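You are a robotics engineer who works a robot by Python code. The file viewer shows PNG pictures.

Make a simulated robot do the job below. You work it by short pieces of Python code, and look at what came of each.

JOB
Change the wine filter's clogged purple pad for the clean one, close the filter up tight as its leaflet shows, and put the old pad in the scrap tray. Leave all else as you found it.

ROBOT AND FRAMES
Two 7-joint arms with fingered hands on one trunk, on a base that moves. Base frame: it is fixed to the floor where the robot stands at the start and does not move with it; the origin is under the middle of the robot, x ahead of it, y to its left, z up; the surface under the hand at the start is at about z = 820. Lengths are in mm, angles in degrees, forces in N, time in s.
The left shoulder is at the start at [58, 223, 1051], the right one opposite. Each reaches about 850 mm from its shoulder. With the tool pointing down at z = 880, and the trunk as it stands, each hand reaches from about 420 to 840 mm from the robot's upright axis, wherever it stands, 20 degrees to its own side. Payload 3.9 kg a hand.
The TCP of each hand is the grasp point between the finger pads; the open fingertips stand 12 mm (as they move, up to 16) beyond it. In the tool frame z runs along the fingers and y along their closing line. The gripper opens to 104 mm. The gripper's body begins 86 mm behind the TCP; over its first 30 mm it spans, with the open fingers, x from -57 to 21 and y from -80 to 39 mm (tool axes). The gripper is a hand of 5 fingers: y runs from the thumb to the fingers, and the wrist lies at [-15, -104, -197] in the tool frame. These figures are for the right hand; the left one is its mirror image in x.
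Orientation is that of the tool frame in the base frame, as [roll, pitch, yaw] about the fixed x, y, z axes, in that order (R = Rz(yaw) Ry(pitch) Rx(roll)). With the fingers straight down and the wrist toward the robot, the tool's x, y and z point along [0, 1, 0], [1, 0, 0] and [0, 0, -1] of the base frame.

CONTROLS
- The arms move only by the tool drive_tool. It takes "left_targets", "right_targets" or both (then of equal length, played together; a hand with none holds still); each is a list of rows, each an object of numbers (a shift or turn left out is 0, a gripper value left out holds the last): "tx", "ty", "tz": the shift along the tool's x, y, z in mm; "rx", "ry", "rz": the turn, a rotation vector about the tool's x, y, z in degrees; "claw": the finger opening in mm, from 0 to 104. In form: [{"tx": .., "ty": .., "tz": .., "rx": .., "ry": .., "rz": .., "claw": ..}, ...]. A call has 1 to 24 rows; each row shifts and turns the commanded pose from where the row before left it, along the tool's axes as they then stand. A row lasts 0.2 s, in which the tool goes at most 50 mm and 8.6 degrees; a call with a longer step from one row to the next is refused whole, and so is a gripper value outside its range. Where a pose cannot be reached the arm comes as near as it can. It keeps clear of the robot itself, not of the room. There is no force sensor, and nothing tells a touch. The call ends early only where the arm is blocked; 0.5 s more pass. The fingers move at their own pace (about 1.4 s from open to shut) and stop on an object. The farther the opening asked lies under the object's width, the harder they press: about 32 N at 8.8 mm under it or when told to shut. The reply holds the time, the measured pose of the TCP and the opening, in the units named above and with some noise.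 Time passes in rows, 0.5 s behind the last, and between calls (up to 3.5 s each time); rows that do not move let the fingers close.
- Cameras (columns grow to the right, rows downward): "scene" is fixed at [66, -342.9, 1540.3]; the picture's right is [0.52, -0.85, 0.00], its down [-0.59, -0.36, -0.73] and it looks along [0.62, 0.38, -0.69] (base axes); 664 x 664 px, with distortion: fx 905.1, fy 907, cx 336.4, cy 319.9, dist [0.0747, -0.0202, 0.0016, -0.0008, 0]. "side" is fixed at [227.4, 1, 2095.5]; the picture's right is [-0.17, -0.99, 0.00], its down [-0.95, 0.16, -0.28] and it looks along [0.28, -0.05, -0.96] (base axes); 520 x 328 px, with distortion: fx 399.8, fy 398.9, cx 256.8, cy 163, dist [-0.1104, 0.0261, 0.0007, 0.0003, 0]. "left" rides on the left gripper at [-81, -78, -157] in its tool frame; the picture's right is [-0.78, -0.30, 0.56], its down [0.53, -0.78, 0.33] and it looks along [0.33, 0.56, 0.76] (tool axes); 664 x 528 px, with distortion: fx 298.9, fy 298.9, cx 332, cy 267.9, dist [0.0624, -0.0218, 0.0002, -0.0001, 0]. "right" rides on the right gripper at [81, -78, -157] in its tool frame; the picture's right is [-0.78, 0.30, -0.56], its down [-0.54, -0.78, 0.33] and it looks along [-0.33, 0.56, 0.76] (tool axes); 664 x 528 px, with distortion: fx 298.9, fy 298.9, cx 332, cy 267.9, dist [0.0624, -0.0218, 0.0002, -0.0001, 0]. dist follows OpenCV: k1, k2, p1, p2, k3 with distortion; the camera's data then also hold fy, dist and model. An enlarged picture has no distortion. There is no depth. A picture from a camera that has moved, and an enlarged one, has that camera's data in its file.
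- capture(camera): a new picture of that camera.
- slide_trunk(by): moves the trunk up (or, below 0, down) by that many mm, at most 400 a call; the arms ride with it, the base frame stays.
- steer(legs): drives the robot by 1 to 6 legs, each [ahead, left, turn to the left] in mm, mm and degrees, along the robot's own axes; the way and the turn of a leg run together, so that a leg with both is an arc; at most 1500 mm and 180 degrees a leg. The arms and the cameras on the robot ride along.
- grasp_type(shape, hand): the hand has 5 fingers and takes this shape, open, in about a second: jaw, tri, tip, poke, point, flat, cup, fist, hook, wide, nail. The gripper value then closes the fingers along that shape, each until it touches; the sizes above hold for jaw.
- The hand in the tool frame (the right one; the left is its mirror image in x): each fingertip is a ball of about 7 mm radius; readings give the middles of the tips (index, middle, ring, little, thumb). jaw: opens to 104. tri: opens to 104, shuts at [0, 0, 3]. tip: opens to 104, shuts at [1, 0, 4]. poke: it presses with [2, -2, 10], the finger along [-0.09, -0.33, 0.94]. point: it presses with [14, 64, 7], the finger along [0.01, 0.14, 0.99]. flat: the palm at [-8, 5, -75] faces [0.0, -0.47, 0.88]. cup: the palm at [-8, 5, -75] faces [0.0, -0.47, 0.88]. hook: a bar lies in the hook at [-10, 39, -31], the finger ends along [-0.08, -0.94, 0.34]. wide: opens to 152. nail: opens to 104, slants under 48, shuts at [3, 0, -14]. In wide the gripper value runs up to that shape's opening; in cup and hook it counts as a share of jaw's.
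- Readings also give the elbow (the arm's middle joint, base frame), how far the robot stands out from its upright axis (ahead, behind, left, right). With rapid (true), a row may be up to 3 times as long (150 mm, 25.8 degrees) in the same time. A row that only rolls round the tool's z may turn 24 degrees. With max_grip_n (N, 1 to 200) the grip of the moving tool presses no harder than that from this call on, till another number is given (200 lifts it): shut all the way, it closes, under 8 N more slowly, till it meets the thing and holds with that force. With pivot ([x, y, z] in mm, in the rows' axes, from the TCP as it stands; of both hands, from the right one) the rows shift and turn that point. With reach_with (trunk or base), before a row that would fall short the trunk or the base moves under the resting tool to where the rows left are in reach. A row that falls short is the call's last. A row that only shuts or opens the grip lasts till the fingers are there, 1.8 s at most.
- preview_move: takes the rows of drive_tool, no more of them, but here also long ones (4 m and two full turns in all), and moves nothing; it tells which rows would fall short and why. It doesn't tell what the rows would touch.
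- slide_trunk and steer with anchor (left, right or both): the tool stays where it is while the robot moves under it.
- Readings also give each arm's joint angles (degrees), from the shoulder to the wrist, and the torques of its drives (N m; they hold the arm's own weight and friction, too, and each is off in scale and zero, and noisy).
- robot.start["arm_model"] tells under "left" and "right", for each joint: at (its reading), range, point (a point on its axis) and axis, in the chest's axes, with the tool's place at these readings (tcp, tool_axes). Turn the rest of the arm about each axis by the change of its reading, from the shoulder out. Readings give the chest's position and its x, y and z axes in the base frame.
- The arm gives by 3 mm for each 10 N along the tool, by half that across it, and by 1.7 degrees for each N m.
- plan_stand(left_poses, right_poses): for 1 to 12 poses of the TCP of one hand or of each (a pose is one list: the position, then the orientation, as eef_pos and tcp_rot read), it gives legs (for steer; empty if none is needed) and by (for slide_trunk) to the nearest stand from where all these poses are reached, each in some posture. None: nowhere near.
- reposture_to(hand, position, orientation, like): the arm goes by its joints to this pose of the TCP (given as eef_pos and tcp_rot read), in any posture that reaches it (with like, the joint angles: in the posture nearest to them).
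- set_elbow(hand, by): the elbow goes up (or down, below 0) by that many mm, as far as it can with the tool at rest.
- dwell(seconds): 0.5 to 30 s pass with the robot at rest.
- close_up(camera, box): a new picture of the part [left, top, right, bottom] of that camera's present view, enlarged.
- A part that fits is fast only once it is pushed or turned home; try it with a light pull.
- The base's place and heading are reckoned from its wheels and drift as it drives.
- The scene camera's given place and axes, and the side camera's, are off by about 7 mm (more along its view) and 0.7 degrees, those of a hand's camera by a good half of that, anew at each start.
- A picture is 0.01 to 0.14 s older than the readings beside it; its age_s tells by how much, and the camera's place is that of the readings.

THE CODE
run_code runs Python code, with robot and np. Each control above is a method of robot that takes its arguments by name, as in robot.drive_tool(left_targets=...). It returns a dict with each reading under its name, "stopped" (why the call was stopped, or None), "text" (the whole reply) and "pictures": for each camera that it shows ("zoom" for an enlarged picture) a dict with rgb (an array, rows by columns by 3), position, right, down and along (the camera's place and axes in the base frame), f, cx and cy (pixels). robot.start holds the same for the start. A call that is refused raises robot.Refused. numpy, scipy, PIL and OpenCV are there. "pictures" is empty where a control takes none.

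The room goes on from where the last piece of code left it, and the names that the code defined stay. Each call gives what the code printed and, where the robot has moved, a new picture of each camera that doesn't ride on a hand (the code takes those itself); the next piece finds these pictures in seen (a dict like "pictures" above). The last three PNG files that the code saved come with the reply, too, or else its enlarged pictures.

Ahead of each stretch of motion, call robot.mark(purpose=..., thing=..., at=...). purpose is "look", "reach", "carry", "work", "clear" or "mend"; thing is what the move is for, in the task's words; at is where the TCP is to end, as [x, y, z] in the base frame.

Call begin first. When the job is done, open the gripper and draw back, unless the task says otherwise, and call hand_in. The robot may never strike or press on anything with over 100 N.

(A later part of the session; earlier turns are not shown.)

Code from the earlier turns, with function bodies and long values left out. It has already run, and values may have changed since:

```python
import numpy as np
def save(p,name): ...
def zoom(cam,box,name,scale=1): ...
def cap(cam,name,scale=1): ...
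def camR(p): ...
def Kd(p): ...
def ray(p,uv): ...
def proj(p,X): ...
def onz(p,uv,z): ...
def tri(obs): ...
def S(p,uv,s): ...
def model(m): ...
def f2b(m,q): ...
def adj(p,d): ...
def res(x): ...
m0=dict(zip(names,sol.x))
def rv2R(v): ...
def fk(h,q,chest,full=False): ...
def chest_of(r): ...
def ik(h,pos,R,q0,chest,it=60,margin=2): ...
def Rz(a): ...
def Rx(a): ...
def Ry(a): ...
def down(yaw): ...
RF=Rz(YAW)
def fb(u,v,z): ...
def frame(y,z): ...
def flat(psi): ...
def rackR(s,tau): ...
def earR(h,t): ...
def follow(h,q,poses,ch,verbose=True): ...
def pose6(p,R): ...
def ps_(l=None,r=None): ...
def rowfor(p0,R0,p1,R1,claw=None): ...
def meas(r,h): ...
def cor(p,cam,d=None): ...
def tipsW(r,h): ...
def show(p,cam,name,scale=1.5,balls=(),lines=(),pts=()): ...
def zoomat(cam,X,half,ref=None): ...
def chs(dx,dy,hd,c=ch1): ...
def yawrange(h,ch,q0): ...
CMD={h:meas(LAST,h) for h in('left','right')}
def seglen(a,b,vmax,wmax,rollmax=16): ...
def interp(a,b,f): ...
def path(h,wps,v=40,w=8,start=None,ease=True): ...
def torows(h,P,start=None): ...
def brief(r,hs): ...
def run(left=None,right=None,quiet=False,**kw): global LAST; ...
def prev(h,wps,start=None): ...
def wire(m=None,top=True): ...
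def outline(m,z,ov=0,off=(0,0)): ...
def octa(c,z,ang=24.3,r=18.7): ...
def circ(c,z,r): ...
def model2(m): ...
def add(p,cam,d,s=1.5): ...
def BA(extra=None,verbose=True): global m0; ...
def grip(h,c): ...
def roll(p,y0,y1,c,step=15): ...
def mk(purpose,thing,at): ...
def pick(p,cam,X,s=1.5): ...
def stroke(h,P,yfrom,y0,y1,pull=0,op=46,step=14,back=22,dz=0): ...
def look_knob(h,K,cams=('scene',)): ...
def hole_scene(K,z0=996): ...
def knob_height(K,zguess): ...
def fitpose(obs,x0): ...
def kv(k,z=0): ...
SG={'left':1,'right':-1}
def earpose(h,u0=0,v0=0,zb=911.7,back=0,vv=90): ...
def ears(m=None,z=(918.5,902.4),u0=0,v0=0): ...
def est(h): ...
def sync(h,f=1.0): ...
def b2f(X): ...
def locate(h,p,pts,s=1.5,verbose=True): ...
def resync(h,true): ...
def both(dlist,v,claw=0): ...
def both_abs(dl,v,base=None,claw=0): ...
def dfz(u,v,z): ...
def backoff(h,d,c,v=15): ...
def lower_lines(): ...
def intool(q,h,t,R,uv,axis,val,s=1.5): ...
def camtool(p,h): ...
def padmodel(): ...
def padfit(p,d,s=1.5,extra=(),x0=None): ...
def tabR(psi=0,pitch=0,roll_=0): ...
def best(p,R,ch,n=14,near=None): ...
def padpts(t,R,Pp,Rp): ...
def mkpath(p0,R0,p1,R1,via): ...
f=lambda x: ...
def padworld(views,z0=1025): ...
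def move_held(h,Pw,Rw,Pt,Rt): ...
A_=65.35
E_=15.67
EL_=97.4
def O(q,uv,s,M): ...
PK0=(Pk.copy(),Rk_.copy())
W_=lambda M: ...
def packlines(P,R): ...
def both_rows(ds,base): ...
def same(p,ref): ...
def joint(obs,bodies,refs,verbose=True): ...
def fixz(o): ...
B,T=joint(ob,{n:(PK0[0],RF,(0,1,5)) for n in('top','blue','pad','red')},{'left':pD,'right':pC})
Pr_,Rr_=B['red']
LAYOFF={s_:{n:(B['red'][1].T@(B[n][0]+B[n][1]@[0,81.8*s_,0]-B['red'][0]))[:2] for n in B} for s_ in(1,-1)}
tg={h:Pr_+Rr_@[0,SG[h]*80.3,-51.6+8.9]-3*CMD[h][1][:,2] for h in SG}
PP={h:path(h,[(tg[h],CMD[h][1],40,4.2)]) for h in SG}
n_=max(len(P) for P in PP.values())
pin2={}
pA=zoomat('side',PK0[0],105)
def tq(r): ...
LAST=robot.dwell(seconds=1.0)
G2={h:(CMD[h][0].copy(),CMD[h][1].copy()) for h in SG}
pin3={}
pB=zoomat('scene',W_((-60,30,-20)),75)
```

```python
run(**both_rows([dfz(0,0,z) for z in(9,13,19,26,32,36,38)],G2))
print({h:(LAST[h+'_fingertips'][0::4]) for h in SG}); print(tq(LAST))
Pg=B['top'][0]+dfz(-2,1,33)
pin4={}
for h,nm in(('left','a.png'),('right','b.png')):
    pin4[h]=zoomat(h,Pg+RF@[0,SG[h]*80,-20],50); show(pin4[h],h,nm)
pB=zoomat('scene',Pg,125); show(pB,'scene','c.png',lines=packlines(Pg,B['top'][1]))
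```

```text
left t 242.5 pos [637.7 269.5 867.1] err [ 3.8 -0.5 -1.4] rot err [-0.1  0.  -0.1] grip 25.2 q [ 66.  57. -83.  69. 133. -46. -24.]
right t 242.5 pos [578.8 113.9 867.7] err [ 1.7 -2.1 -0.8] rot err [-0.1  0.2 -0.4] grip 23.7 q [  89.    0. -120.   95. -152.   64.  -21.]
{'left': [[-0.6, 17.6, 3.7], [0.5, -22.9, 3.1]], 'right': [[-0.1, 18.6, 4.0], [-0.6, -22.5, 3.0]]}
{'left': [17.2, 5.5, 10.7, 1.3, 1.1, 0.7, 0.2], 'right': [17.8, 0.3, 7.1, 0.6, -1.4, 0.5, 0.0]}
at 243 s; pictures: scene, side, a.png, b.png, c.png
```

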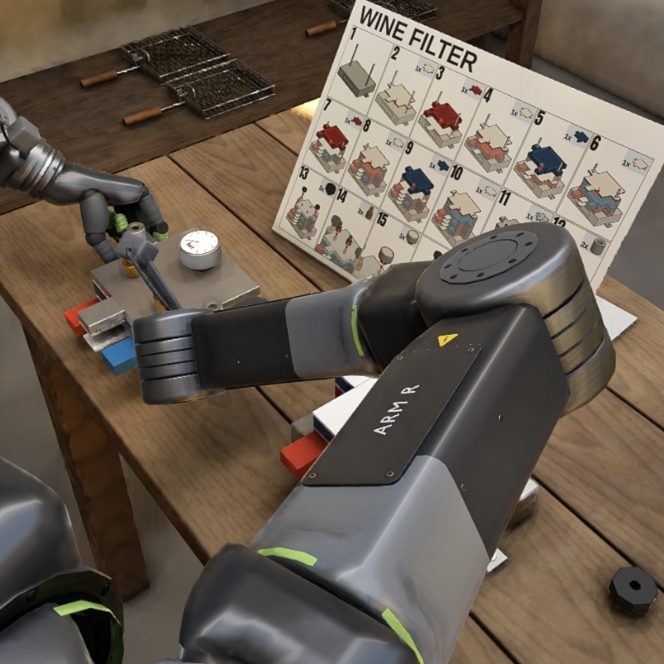

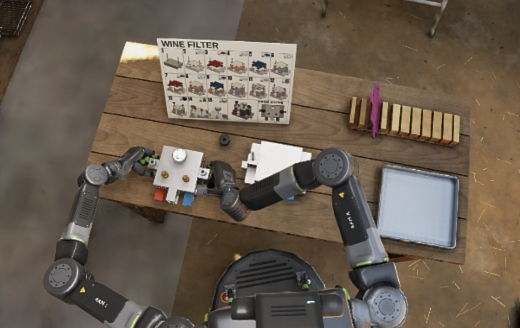

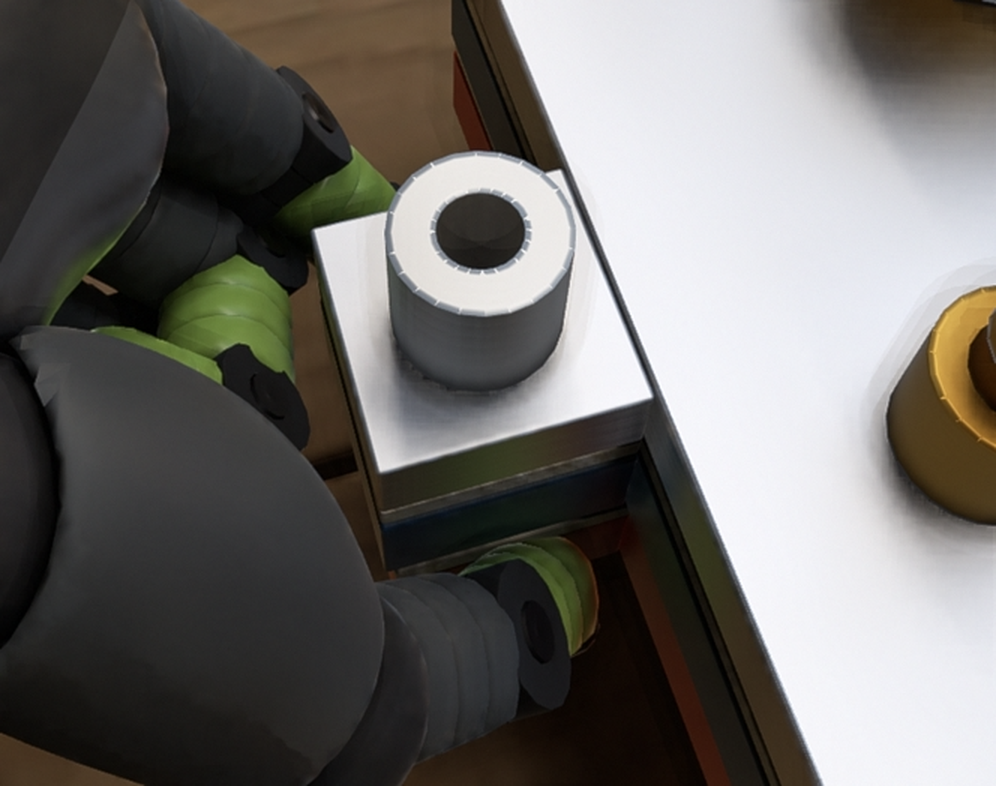

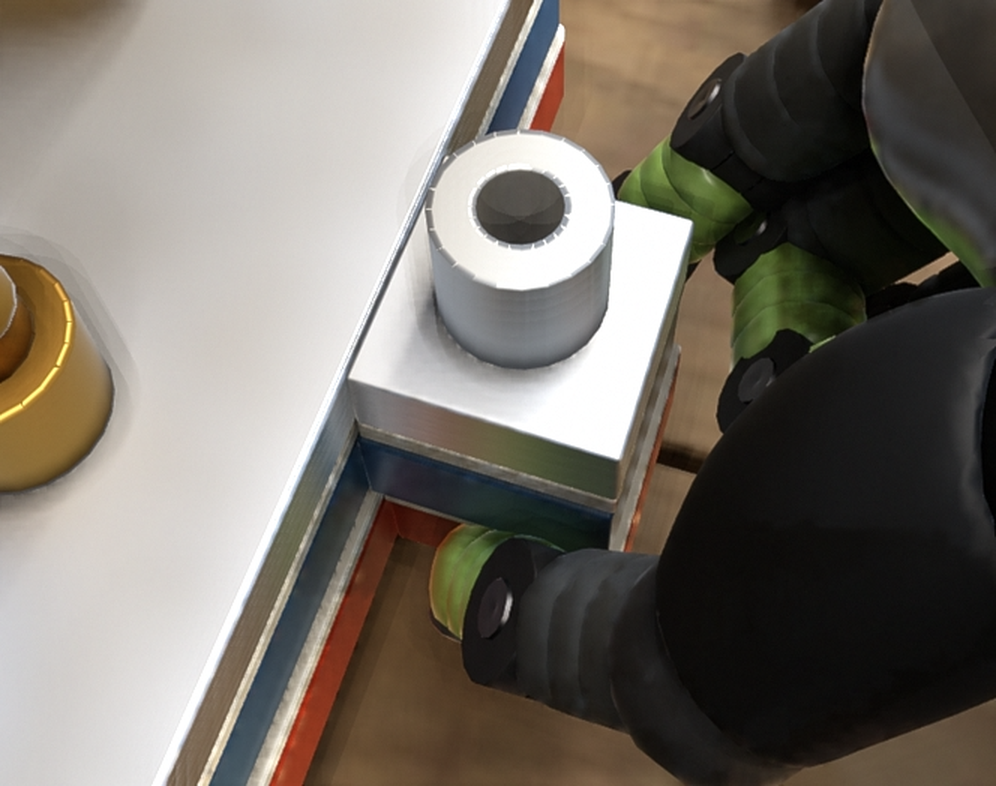

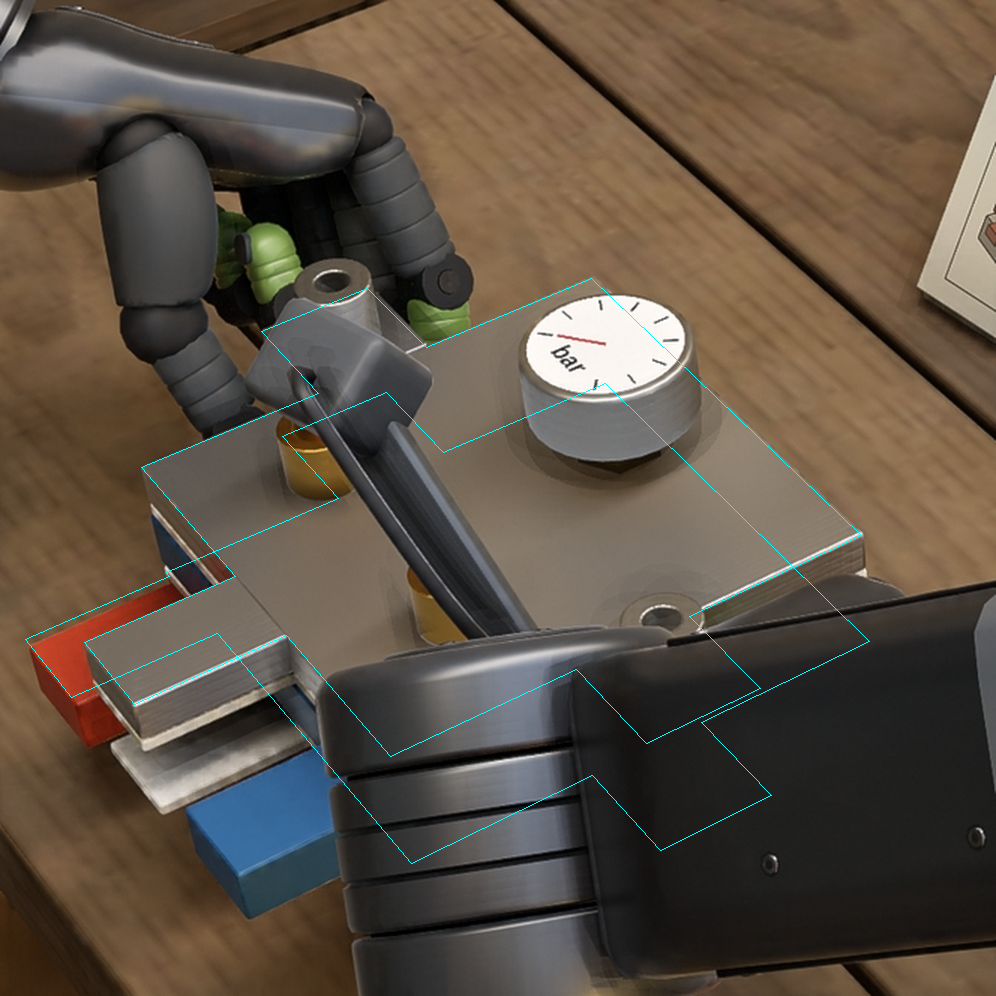

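```python
from scipy.interpolate import PchipInterpolator
def smooth(pts,n,ramp=4):
    pts=np.array(pts,float); s=np.r_[0,np.cumsum(np.linalg.norm(np.diff(pts,axis=0),axis=1))]
    F_=PchipInterpolator(s,pts); w=np.minimum(1,np.minimum(np.arange(n)+.6,np.arange(n)[::-1]+.4)/ramp); f=np.cumsum(w)/w.sum()
    return F_(f*s[-1])
D_=smooth([(0,0,38),(0,0,115),(6,-18,170),(22,-80,187),(60,-255,186),(73,-306.5,180)],24,5)
print(np.linalg.norm(np.diff(D_,axis=0),axis=1).round())
rows=both_rows([dfz(*d) for d in D_],G2)
r=robot.preview_move(**{h+'_targets':torows(h,rows[h]) for h in SG}); print(r['text'])
assert 'every row is in reach' in r['text'] and 'short' not in r['text']
run(**rows)
print({h:(LAST[h+'_fingertips'][0::4]) for h in SG}); print(tq(LAST))
Pg=fb(0,0,B['top'][0][2]+175)
pC=robot.capture(camera='right')['pictures']['right']; pD=robot.capture(camera='left')['pictures']['left']
RODS=[[fb(0,81.83*s_,902),fb(0,81.83*s_,983.6)] for s_ in(1,-1)]
show(pD,'left','a.png',lines=RODS+packlines(Pg,RF)[:1]); show(pC,'right','b.png',lines=RODS+packlines(Pg,RF)[:1])
pA=zoomat('side',Pg,105); show(pA,'side','c.png',scale=3,lines=packlines(Pg,RF)[:1])
```

```text
[ 7. 12. 17. 21. 22. 26. 23. 17. 24. 26. 23. 23. 23. 23. 23. 23. 23. 23. 20. 16. 11.  6.  2.]
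every row is in reach
left fingertips at the last pose, as now bent (base frame): [[616.0, -51.0, 1007.0], [612.0, -3.0, 1052.0], [616.0, 13.0, 1048.0], [619.0, 26.0, 1045.0], [577.0, -37.0, 1008.0]]
right fingertips at the last pose, as now bent (base frame): [[558.0, -203.0, 1008.0], [523.0, -237.0, 1053.0], [515.0, -251.0, 1050.0], [510.0, -265.0, 1046.0], [519.0, -189.0, 1009.0]]
left t 248.6 pos [ 598.7  -42.2 1009.1] err [ 3.3  0.5 -1.4] rot err [ 0.1 -0.   0. ] grip 24.7 q [  93.   36. -100.  100.   81.  -31.   61.]
right t 248.6 pos [ 540.5 -199.1 1011.6] err [ 1.9 -2.4  1.1] rot err [-0.   0.3  0.2] grip 23.8 q [ 107.   67. -118.  134. -143.   50.  -57.]
{'left': [[-0.6, 17.6, 3.7], [0.5, -22.9, 3.1]], 'right': [[-0.1, 18.6, 4.0], [-0.5, -21.9, 3.0]]}
{'left': [18.6, -0.7, 12.1, 0.0, -0.2, 2.2, 0.2], 'right': [11.4, -1.9, 8.0, 1.1, -1.2, -0.7, 0.1]}
at 249 s; pictures: scene, side, a.png, b.png, c.png
```

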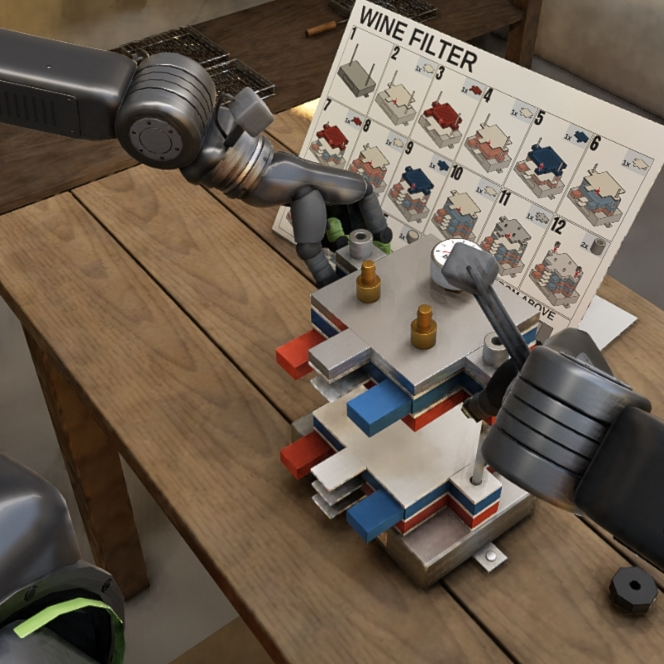

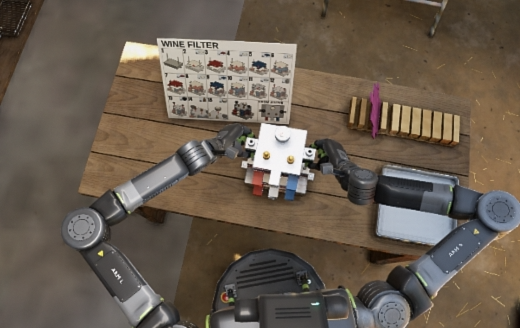

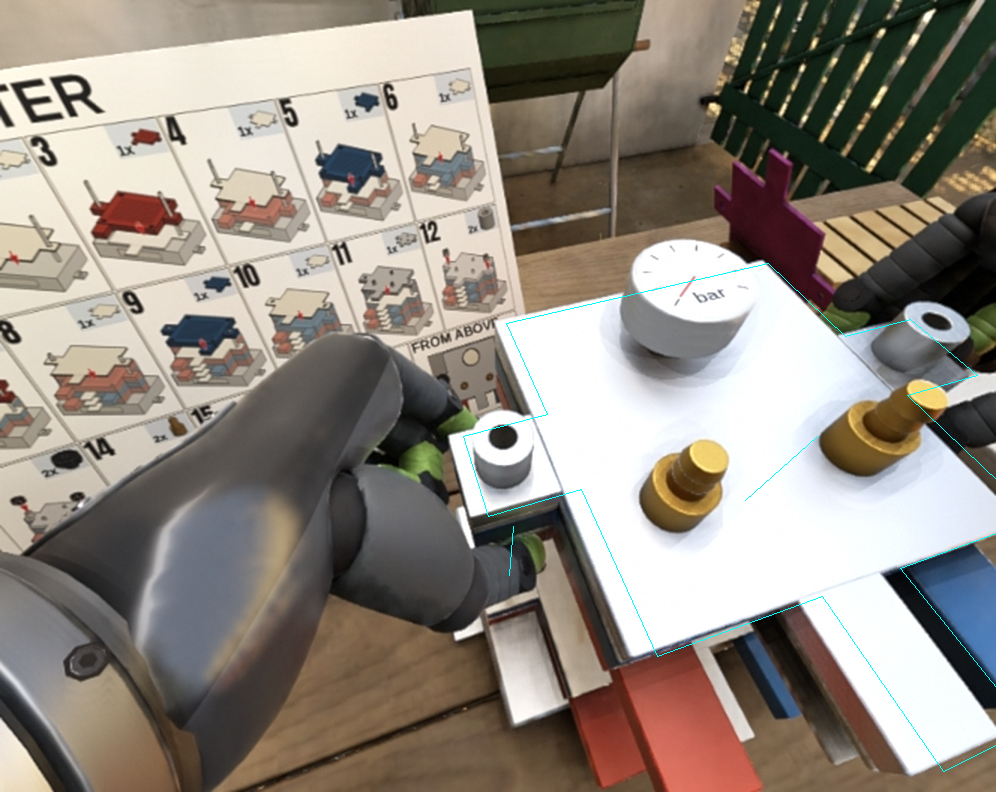

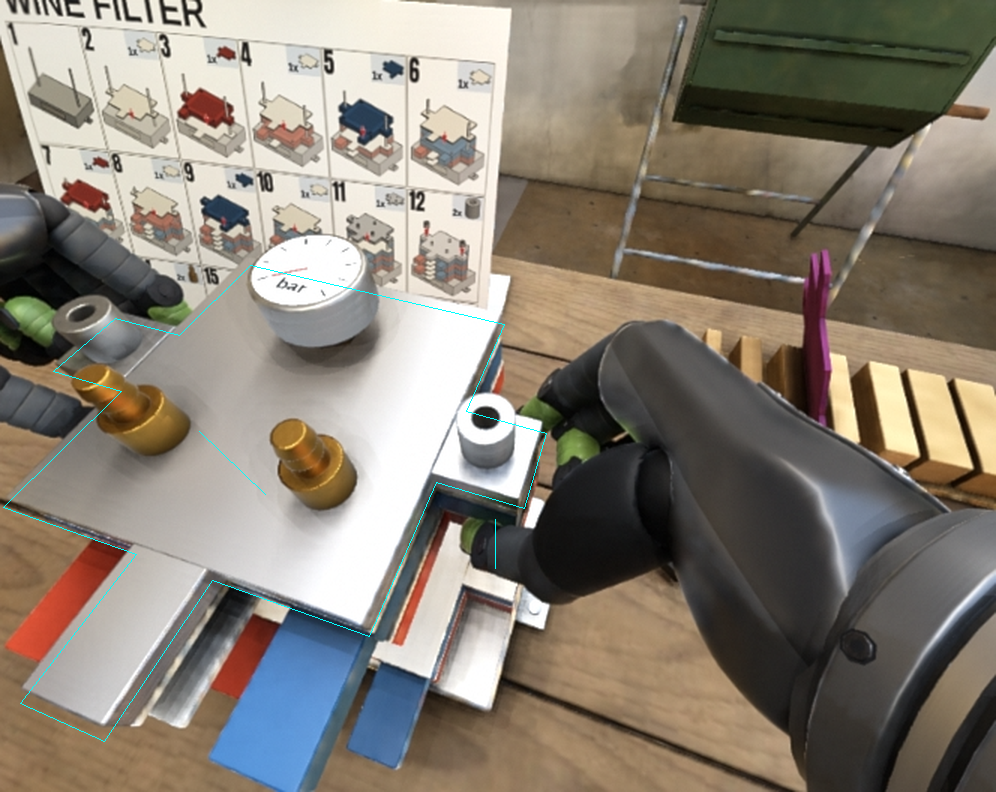

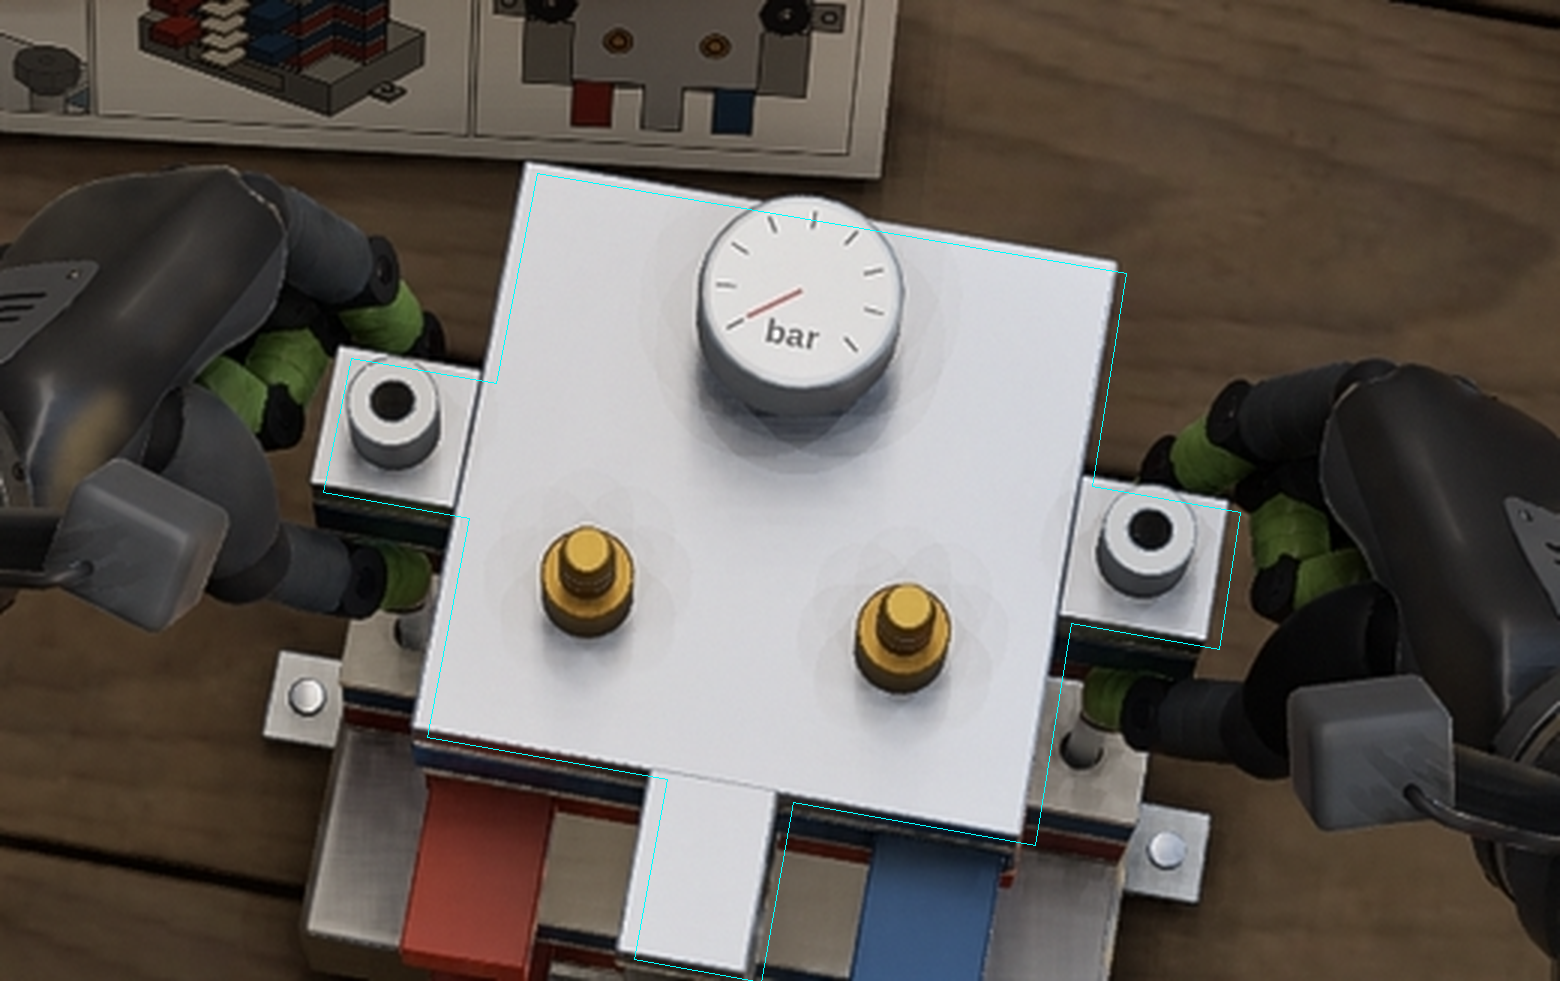

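```python
pB=zoomat('scene',fb(-10,0,1015),125); show(pB,'scene','a.png',scale=2,lines=RODS+[outline(m0,902.4,0)])
pB2=zoomat('scene',fb(0,-80,955),62); show(pB2,'scene','b.png',scale=1.5,lines=RODS+[outline(m0,902.4,0)])
```

```text
at 249 s; pictures: a.png, b.png
```

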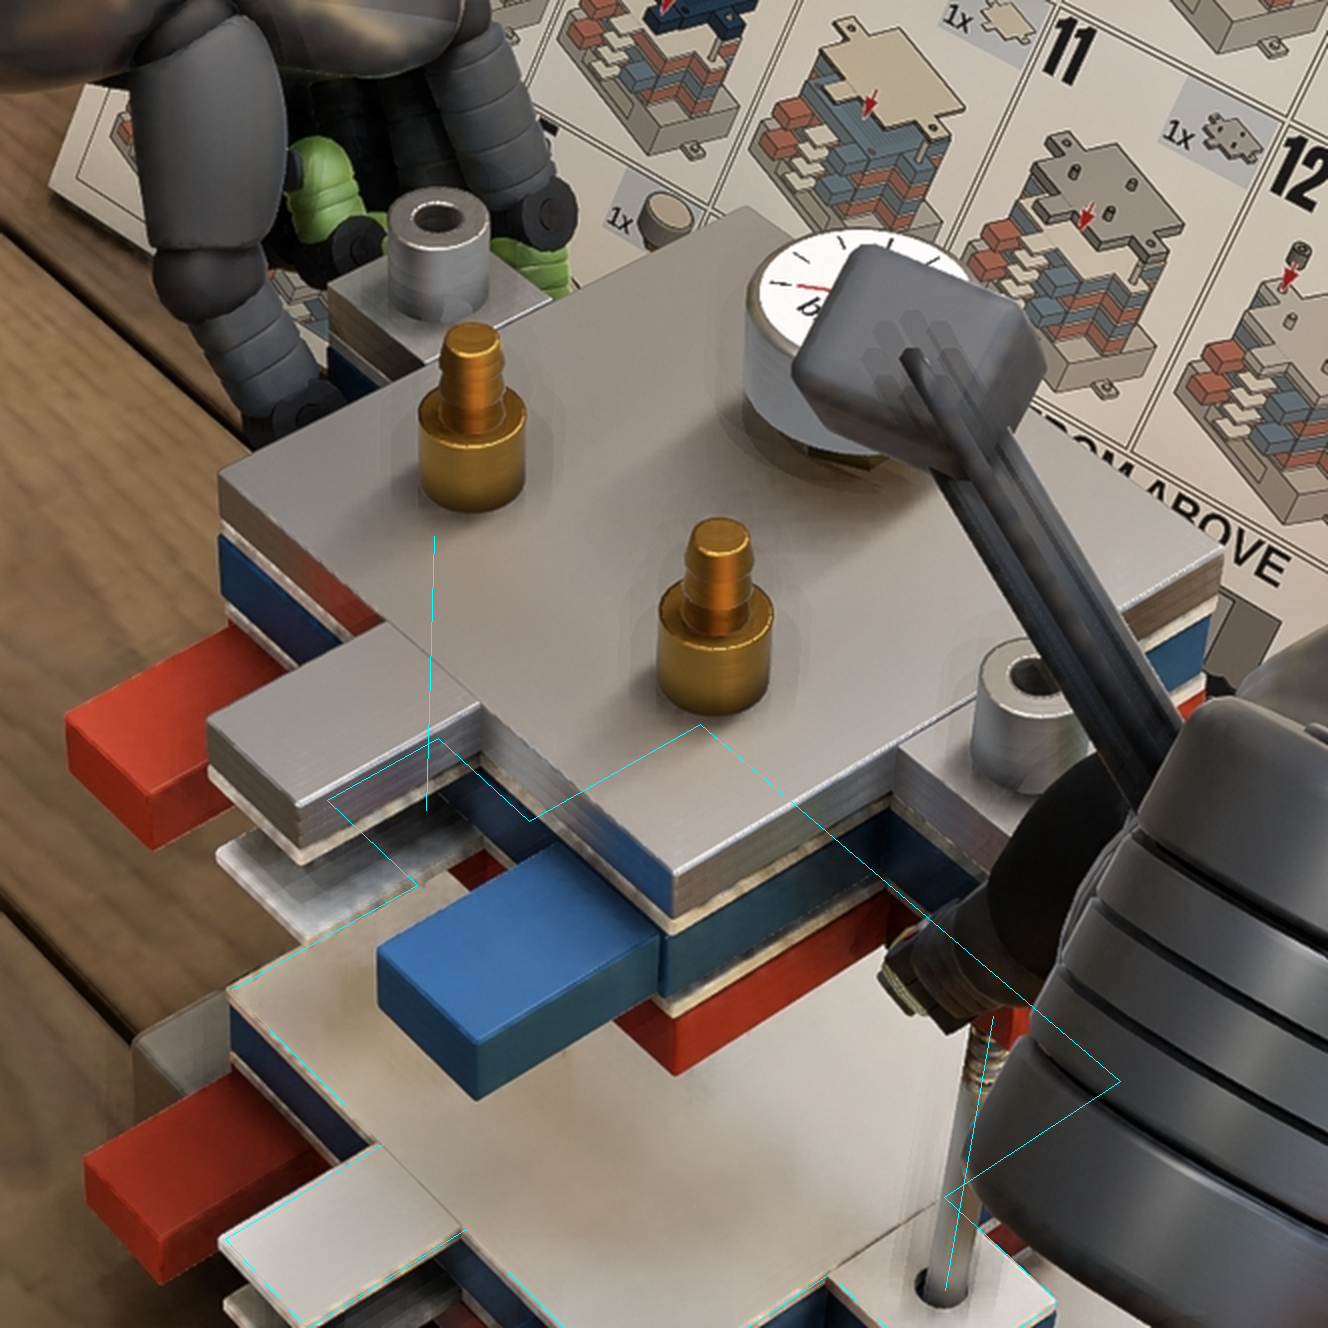

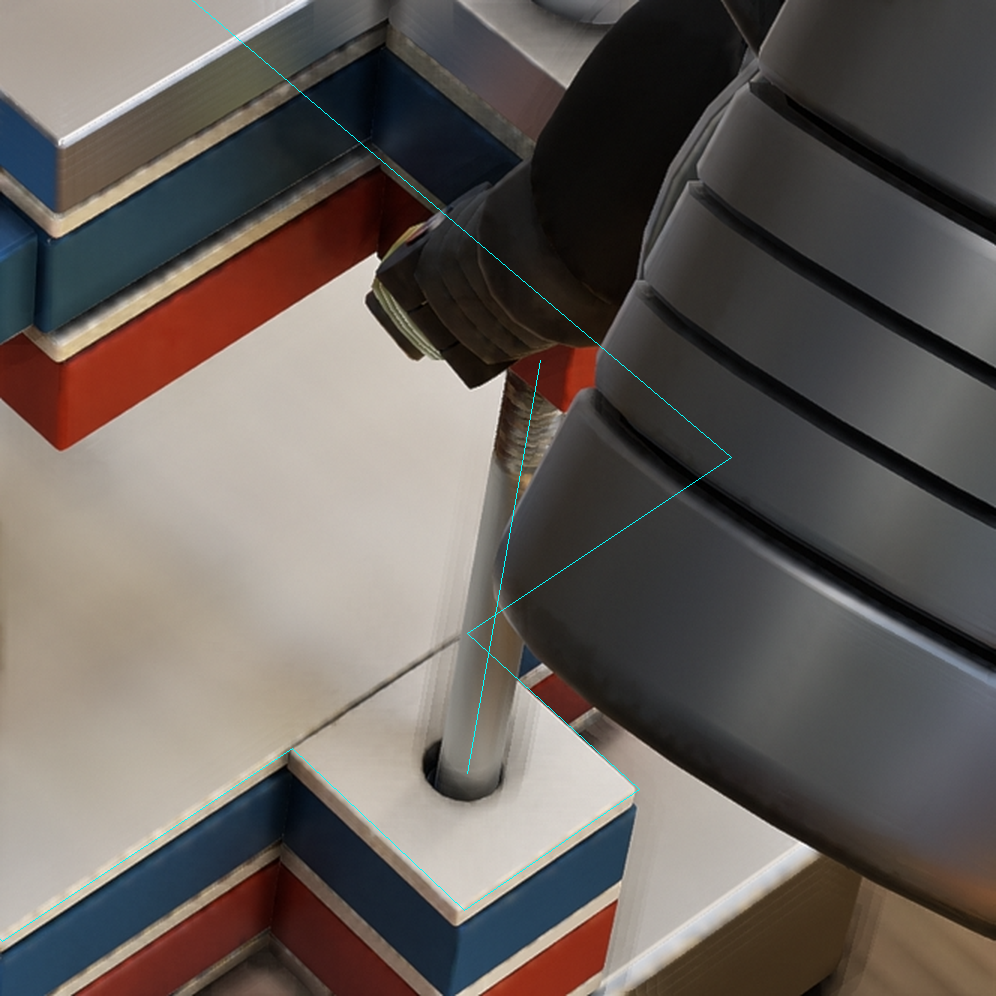

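```python
ob=[('side',pA,uv,3,'top',M) for uv,M in [((526,161),(A_,A_,0)),((1118,262),(A_,-A_,0)),((1022,835),(-A_,-A_,0)),((414,727),(-A_,A_,0)),((339,345),(E_,EL_,0)),((311,483),(-E_,EL_,0)),((1229,500),(E_,-EL_,0)),((1208,640),(-E_,-EL_,0)),((617,950),(-105.2,13.5,0)),((748,973),(-105.2,-13.5,0))]]
ob+=[('scene',pB,uv,2,'top',M) for uv,M in [((219,470),(-A_,A_,0)),((746,205),(A_,A_,0)),((1223,549),(A_,-A_,0)),((674,874),(-A_,-A_,0)),((207,717),(-105.2,13.5,0)),((298,807),(-105.2,-13.5,0)),((483,703),(-A_,-13.5,0)),((897,747),(-E_,-A_,0)),((328,286),(-E_,EL_,0))]]
ob+=[('scene',pB,(65,714),2,'red',(-105.2,63.3,-35.5)),('scene',pB,(148,795),2,'red',(-105.2,36.4,-35.5)),('scene',pB,(155,851),2,'red',(-105.2,36.4,-51.6)),('scene',pB,(676,1077),2,'red',(-A_,-A_,-51.6)),('scene',pB2,(62,452),1.5,'red',(-A_,-A_,-51.6)),('scene',pB2,(564,412),1.5,'red',(-E_,-EL_,-51.6)),('scene',pB2,(378,253),1.5,'red',(-E_,-A_,-51.6)),
 ('side',pA,(400,947),3,'red',(-105.2,63.3,-35.5)),('side',pA,(527,969),3,'red',(-105.2,36.4,-35.5)),('side',pA,(1013,887),3,'red',(-A_,-A_,-51.6))]
B1,_=joint([o for o in ob if o[4]=='top'],{'top':(Pg,RF,range(6))},{})
B2,_=joint([o for o in ob if o[4]=='red'],{'red':(B1['top'][0],B1['top'][1],(0,1,5))},{})
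def holes(Bt,Br):
    for s_ in(1,-1):
        rod=np.array([0,81.83*s_])
        d=lambda B_,z:(b2f(B_[0]+B_[1]@[0,81.8*s_,z])-np.r_[rod,983.6]).round(1).tolist()
        print('left ' if s_>0 else 'right','red bottom',d(Br,-51.6),'top bottom',d(Bt,-12.2),'spacer bottom',d(Bt,0))
holes(B1['top'],B2['red'])
for nm,uv,s_ in(('spL',(392,401),1),('spR',(1151,529),-1)):
    X=onz(*S(cor(pA,'side'),uv,3),(B1['top'][0]+B1['top'][1]@[0,81.8*s_,19.2])[2]); print(nm,(B1['top'][1].T@(X-B1['top'][0])).round(2))
print(LAYOFF)
```

```text
res [0.7, 0.7, 0.9, 0.5, 1.5, 0.5, 1.1, 0.7, 1.2, 1.4, 0.6, 0.1, 0.8, 1.3, 0.6, 1.5, 0.4, 1.5, 1.2]
top [1.69, 3.06, 1046.27] rot [-0.87, -0.95, -0.34]
res [0.9, 1.6, 1.2, 0.7, 0.5, 0.1, 1.3, 1.9, 1.5, 1.5]
red [2.12, 2.17, 1046.27] rot [-0.86, -0.96, 0.4]
left  red bottom [2.4, 1.4, 9.8] top bottom [2.4, 2.8, 49.2] spacer bottom [2.2, 3.0, 61.4]
right red bottom [3.5, 1.4, 12.3] top bottom [1.4, 2.9, 51.7] spacer bottom [1.2, 3.1, 63.9]
spL [-0.6 81.9 19.2]
spR [  0.3 -80.9  19.2]
{1: {'top': array([ 1.2, 82.7]), 'blue': array([ 0.2, 82.9]), 'pad': array([-0.4, 82. ]), 'red': array([ 0. , 81.8])}, -1: {'top': array([ -0.6, -80.9]), 'blue': array([ -1.3, -80.7]), 'pad': array([ -0.9, -81.6]), 'red': array([ -0. , -81.8])}}
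at 249 s; pictures: none, as the robot has not moved
```

```python
def hands_to(dL,dR,n,rot=(0,0,0)):
    out={}
    for h,d in(('left',dL),('right',dR)):
        c,R=CMD[h]; out[h]=[(c+dfz(*d)*k/n,rv2R(RF@np.radians(rot)*k/n)@R,0) for k in range(1,n+1)]
    return out
run(**hands_to((-2.65,-2.2,-6.5),(-2.6,-2.3,-9.0),3,rot=(0.8,0.8,0)))
Pg=fb(0,0,983.6+3+51.6)
pA=zoomat('side',Pg,105); show(pA,'side','a.png',scale=3,lines=packlines(Pg,RF)[:1])
pB=zoomat('scene',fb(-10,0,1010),125); show(pB,'scene','b.png',scale=2,lines=RODS)
```

```text
left t 249.5 pos [ 596.8  -44.9 1002.4] err [ 4.7 -1.  -1.6] rot err [-0.   0.2 -0.1] grip 24.6 q [  93.   35. -101.  100.   81.  -32.   62.]
right t 249.5 pos [ 535.7 -198.9 1002. ] err [ 0.4 -0.9  0.5] rot err [ 0.  -0.2  0.1] grip 23.9 q [ 105.   68. -118.  134. -146.   49.  -56.]
at 250 s; pictures: scene, side, a.png, b.png
```

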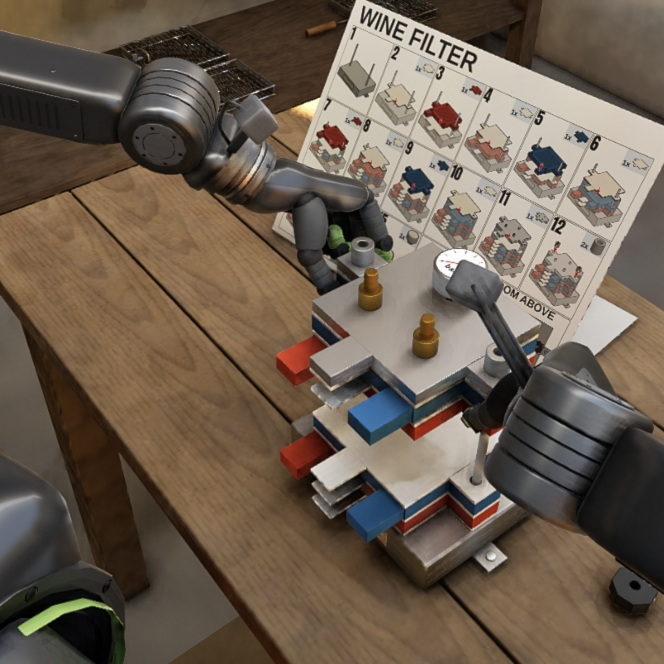

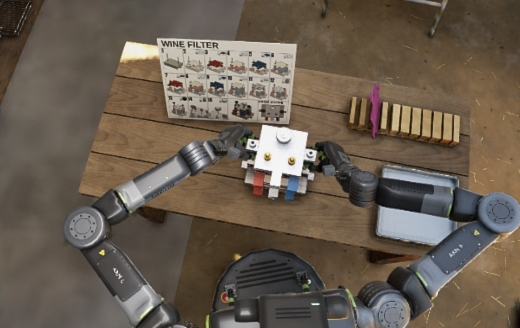

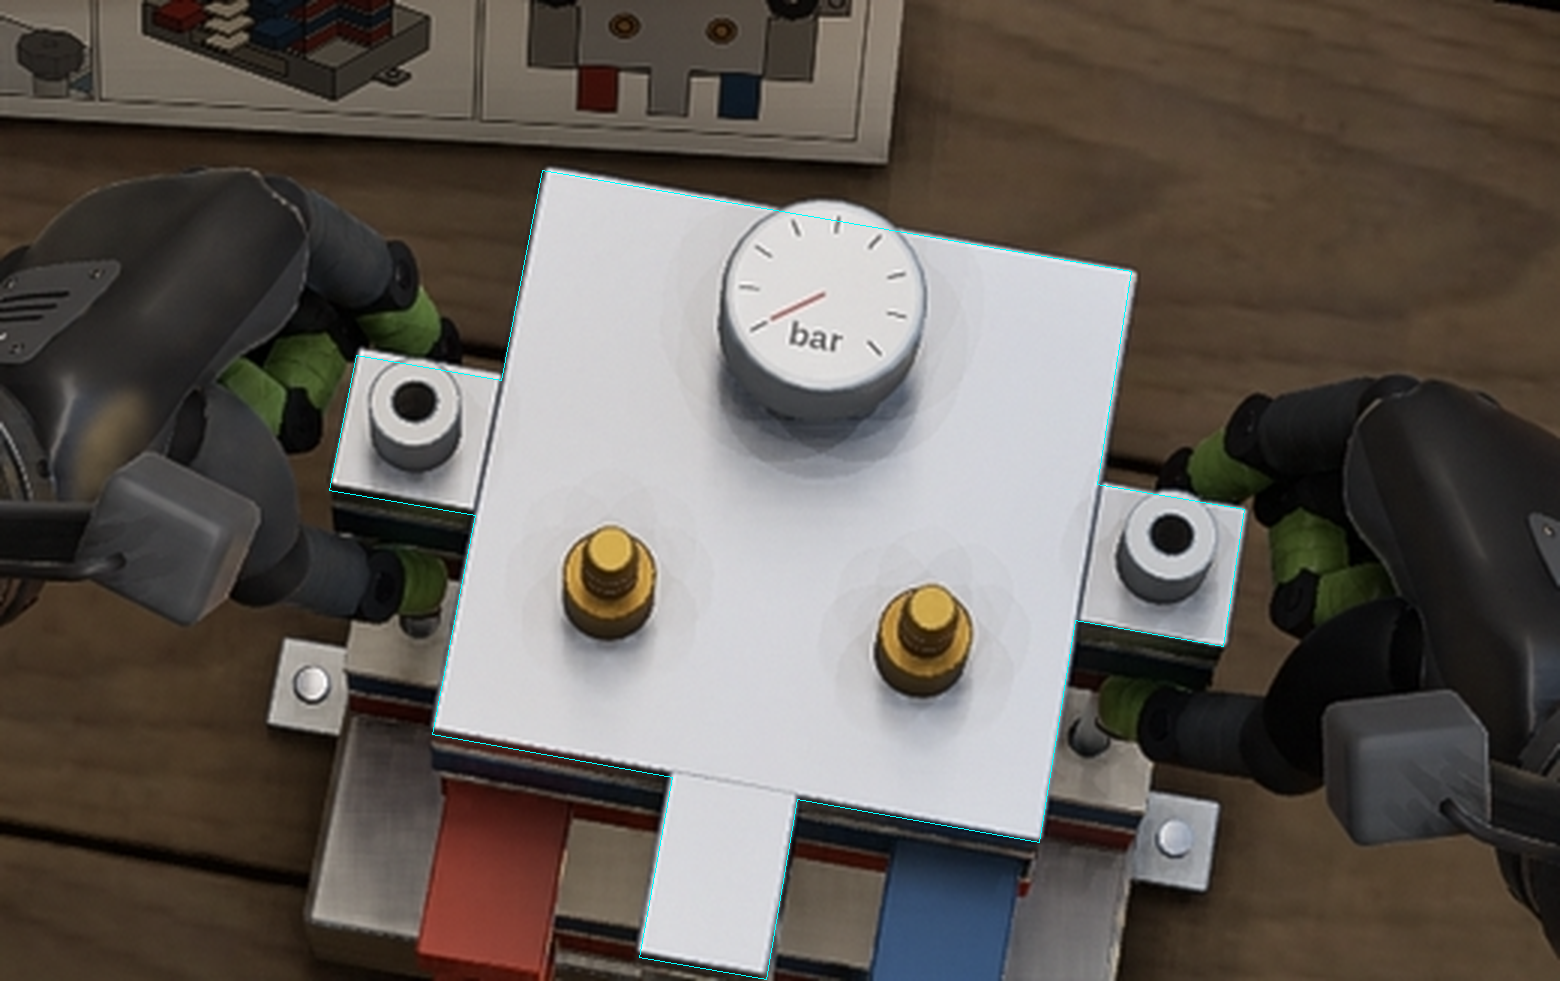

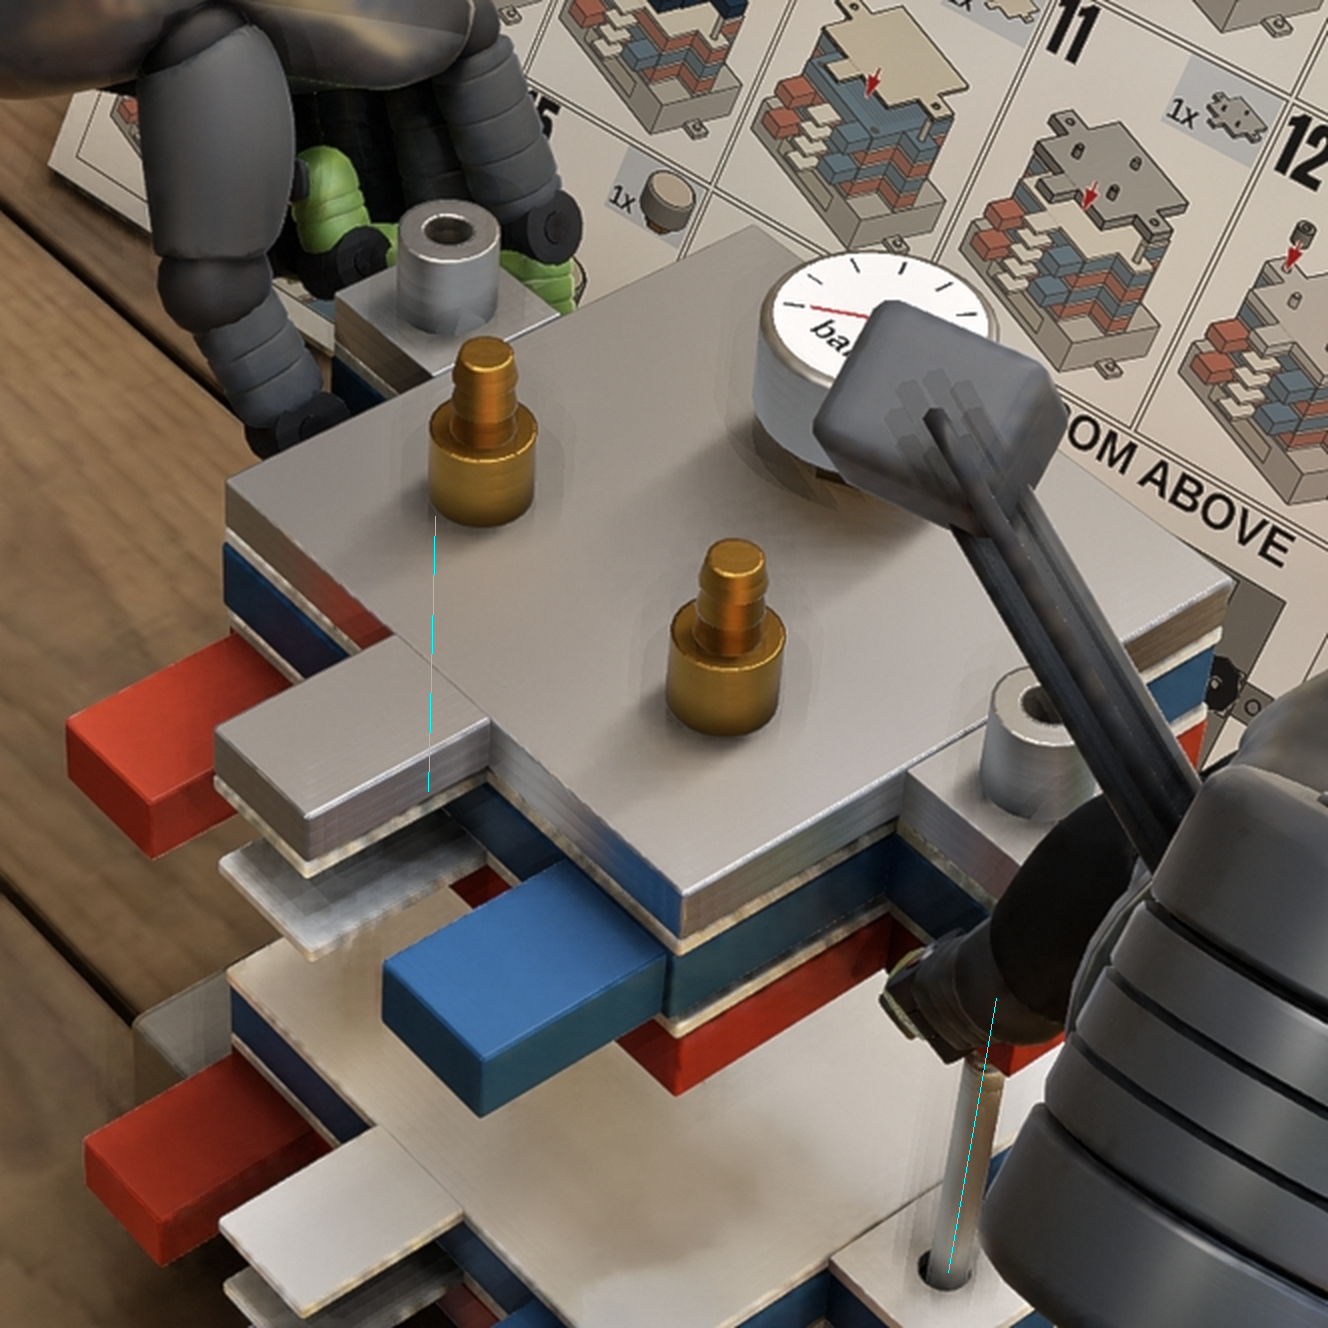

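```python
TOPS=[(A_,A_,0),(A_,-A_,0),(-A_,-A_,0),(-A_,A_,0),(E_,EL_,0),(-E_,EL_,0),(E_,-EL_,0),(-E_,-EL_,0),(-105.2,13.5,0),(-105.2,-13.5,0)]
TOPC=[(-A_,A_,0),(A_,A_,0),(A_,-A_,0),(-A_,-A_,0),(-105.2,13.5,0),(-105.2,-13.5,0),(-A_,-13.5,0),(-E_,-A_,0),(-E_,EL_,0)]
ob=[('side',pA,uv,3,'top',M) for uv,M in zip([(544,166),(1137,270),(1040,839),(433,732),(359,348),(330,487),(1247,507),(1226,645),(638,954),(767,976)],TOPS)]
ob+=[('scene',pB,uv,2,'top',M) for uv,M in zip([(226,483),(755,224),(1232,580),(683,895),(215,729),(305,820),(492,717),(906,770),(335,297)],TOPC)]
ob+=[('scene',pB,(66,721),2,'red',(-105.2,63.3,-35.5)),('scene',pB,(149,802),2,'red',(-105.2,36.4,-35.5)),('scene',pB,(154,859),2,'red',(-105.2,36.4,-51.6)),('scene',pB,(678,1097),2,'red',(-A_,-A_,-51.6)),('scene',pB,(1009,1077),2,'red',(-E_,-EL_,-51.6)),
 ('side',pA,(416,950),3,'red',(-105.2,63.3,-35.5)),('side',pA,(542,972),3,'red',(-105.2,36.4,-35.5)),('side',pA,(1029,896),3,'red',(-A_,-A_,-51.6))]
B1,_=joint([o for o in ob if o[4]=='top'],{'top':(Pg,RF,range(6))},{})
B2,_=joint([o for o in ob if o[4]=='red'],{'red':(B1['top'][0],B1['top'][1],(0,1,5))},{})
holes(B1['top'],B2['red'])
```

```text
res [1.8, 1.0, 0.5, 2.0, 1.6, 1.6, 0.9, 0.1, 1.3, 0.7, 0.4, 1.4, 1.6, 0.7, 0.5, 1.3, 2.0, 1.8, 0.5]
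top [0.51, -0.35, 1039.4] rot [-0.32, 0.29, -0.36]
res [1.2, 1.5, 1.8, 0.8, 0.5, 1.5, 1.1, 2.0]
red [1.02, -1.19, 1039.4] rot [-0.32, 0.28, 0.18]
left  red bottom [0.5, -1.5, 3.7] top bottom [1.0, -0.5, 43.1] spacer bottom [1.0, -0.4, 55.3]
right red bottom [1.0, -1.5, 4.7] top bottom [-0.1, -0.4, 44.1] spacer bottom [-0.0, -0.3, 56.3]
at 250 s; pictures: none, as the robot has not moved
```

```python
G3={h:(CMD[h][0]+dfz(-0.5,0.75,0),CMD[h][1].copy()) for h in SG}
G3['right']=(G3['right'][0]+dfz(0.2,0,-0.6),G3['right'][1])
run(**both_rows([dfz(0,0,-z) for z in(1.5,3,5,7.5,10.5,14,17.5,21,24,27,29,30)],G3))
print({h:(LAST[h+'_fingertips'][0::4]) for h in SG}); print(tq(LAST))
Pg=fb(0,0,1039.1-30)
pA=zoomat('side',Pg,105); show(pA,'side','a.png',scale=3,lines=packlines(Pg,RF)[:1])
pB=zoomat('scene',fb(-10,0,985),125); show(pB,'scene','b.png',scale=2,lines=packlines(Pg,RF)[:1])
p=zoomat('left',Pg+RF@[0,80,-20],50); show(p,'left','c.png')
```

```text
left t 252.3 pos [594.9 -42.8 974. ] err [ 3.   0.2 -0. ] rot err [-0.   0.3 -0.1] grip 24.3 q [  89.   35. -102.   99.   77.  -30.   62.]
right t 252.3 pos [ 536.8 -198.9  971.5] err [ 1.5 -1.8  0.6] rot err [ 0.  -0.3  0.1] grip 24.0 q [  99.   67. -118.  133. -153.   48.  -52.]
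{'left': [[0.0, 18.8, 4.7], [-1.2, -23.1, 3.3]], 'right': [[-0.1, 18.6, 4.0], [1.2, -21.3, 3.0]]}
{'left': [18.3, -0.2, 11.9, 0.6, -0.2, 2.1, 0.3], 'right': [11.7, -1.5, 7.6, 1.9, -1.2, -0.6, 0.0]}
at 252 s; pictures: scene, side, a.png, b.png, c.png
```

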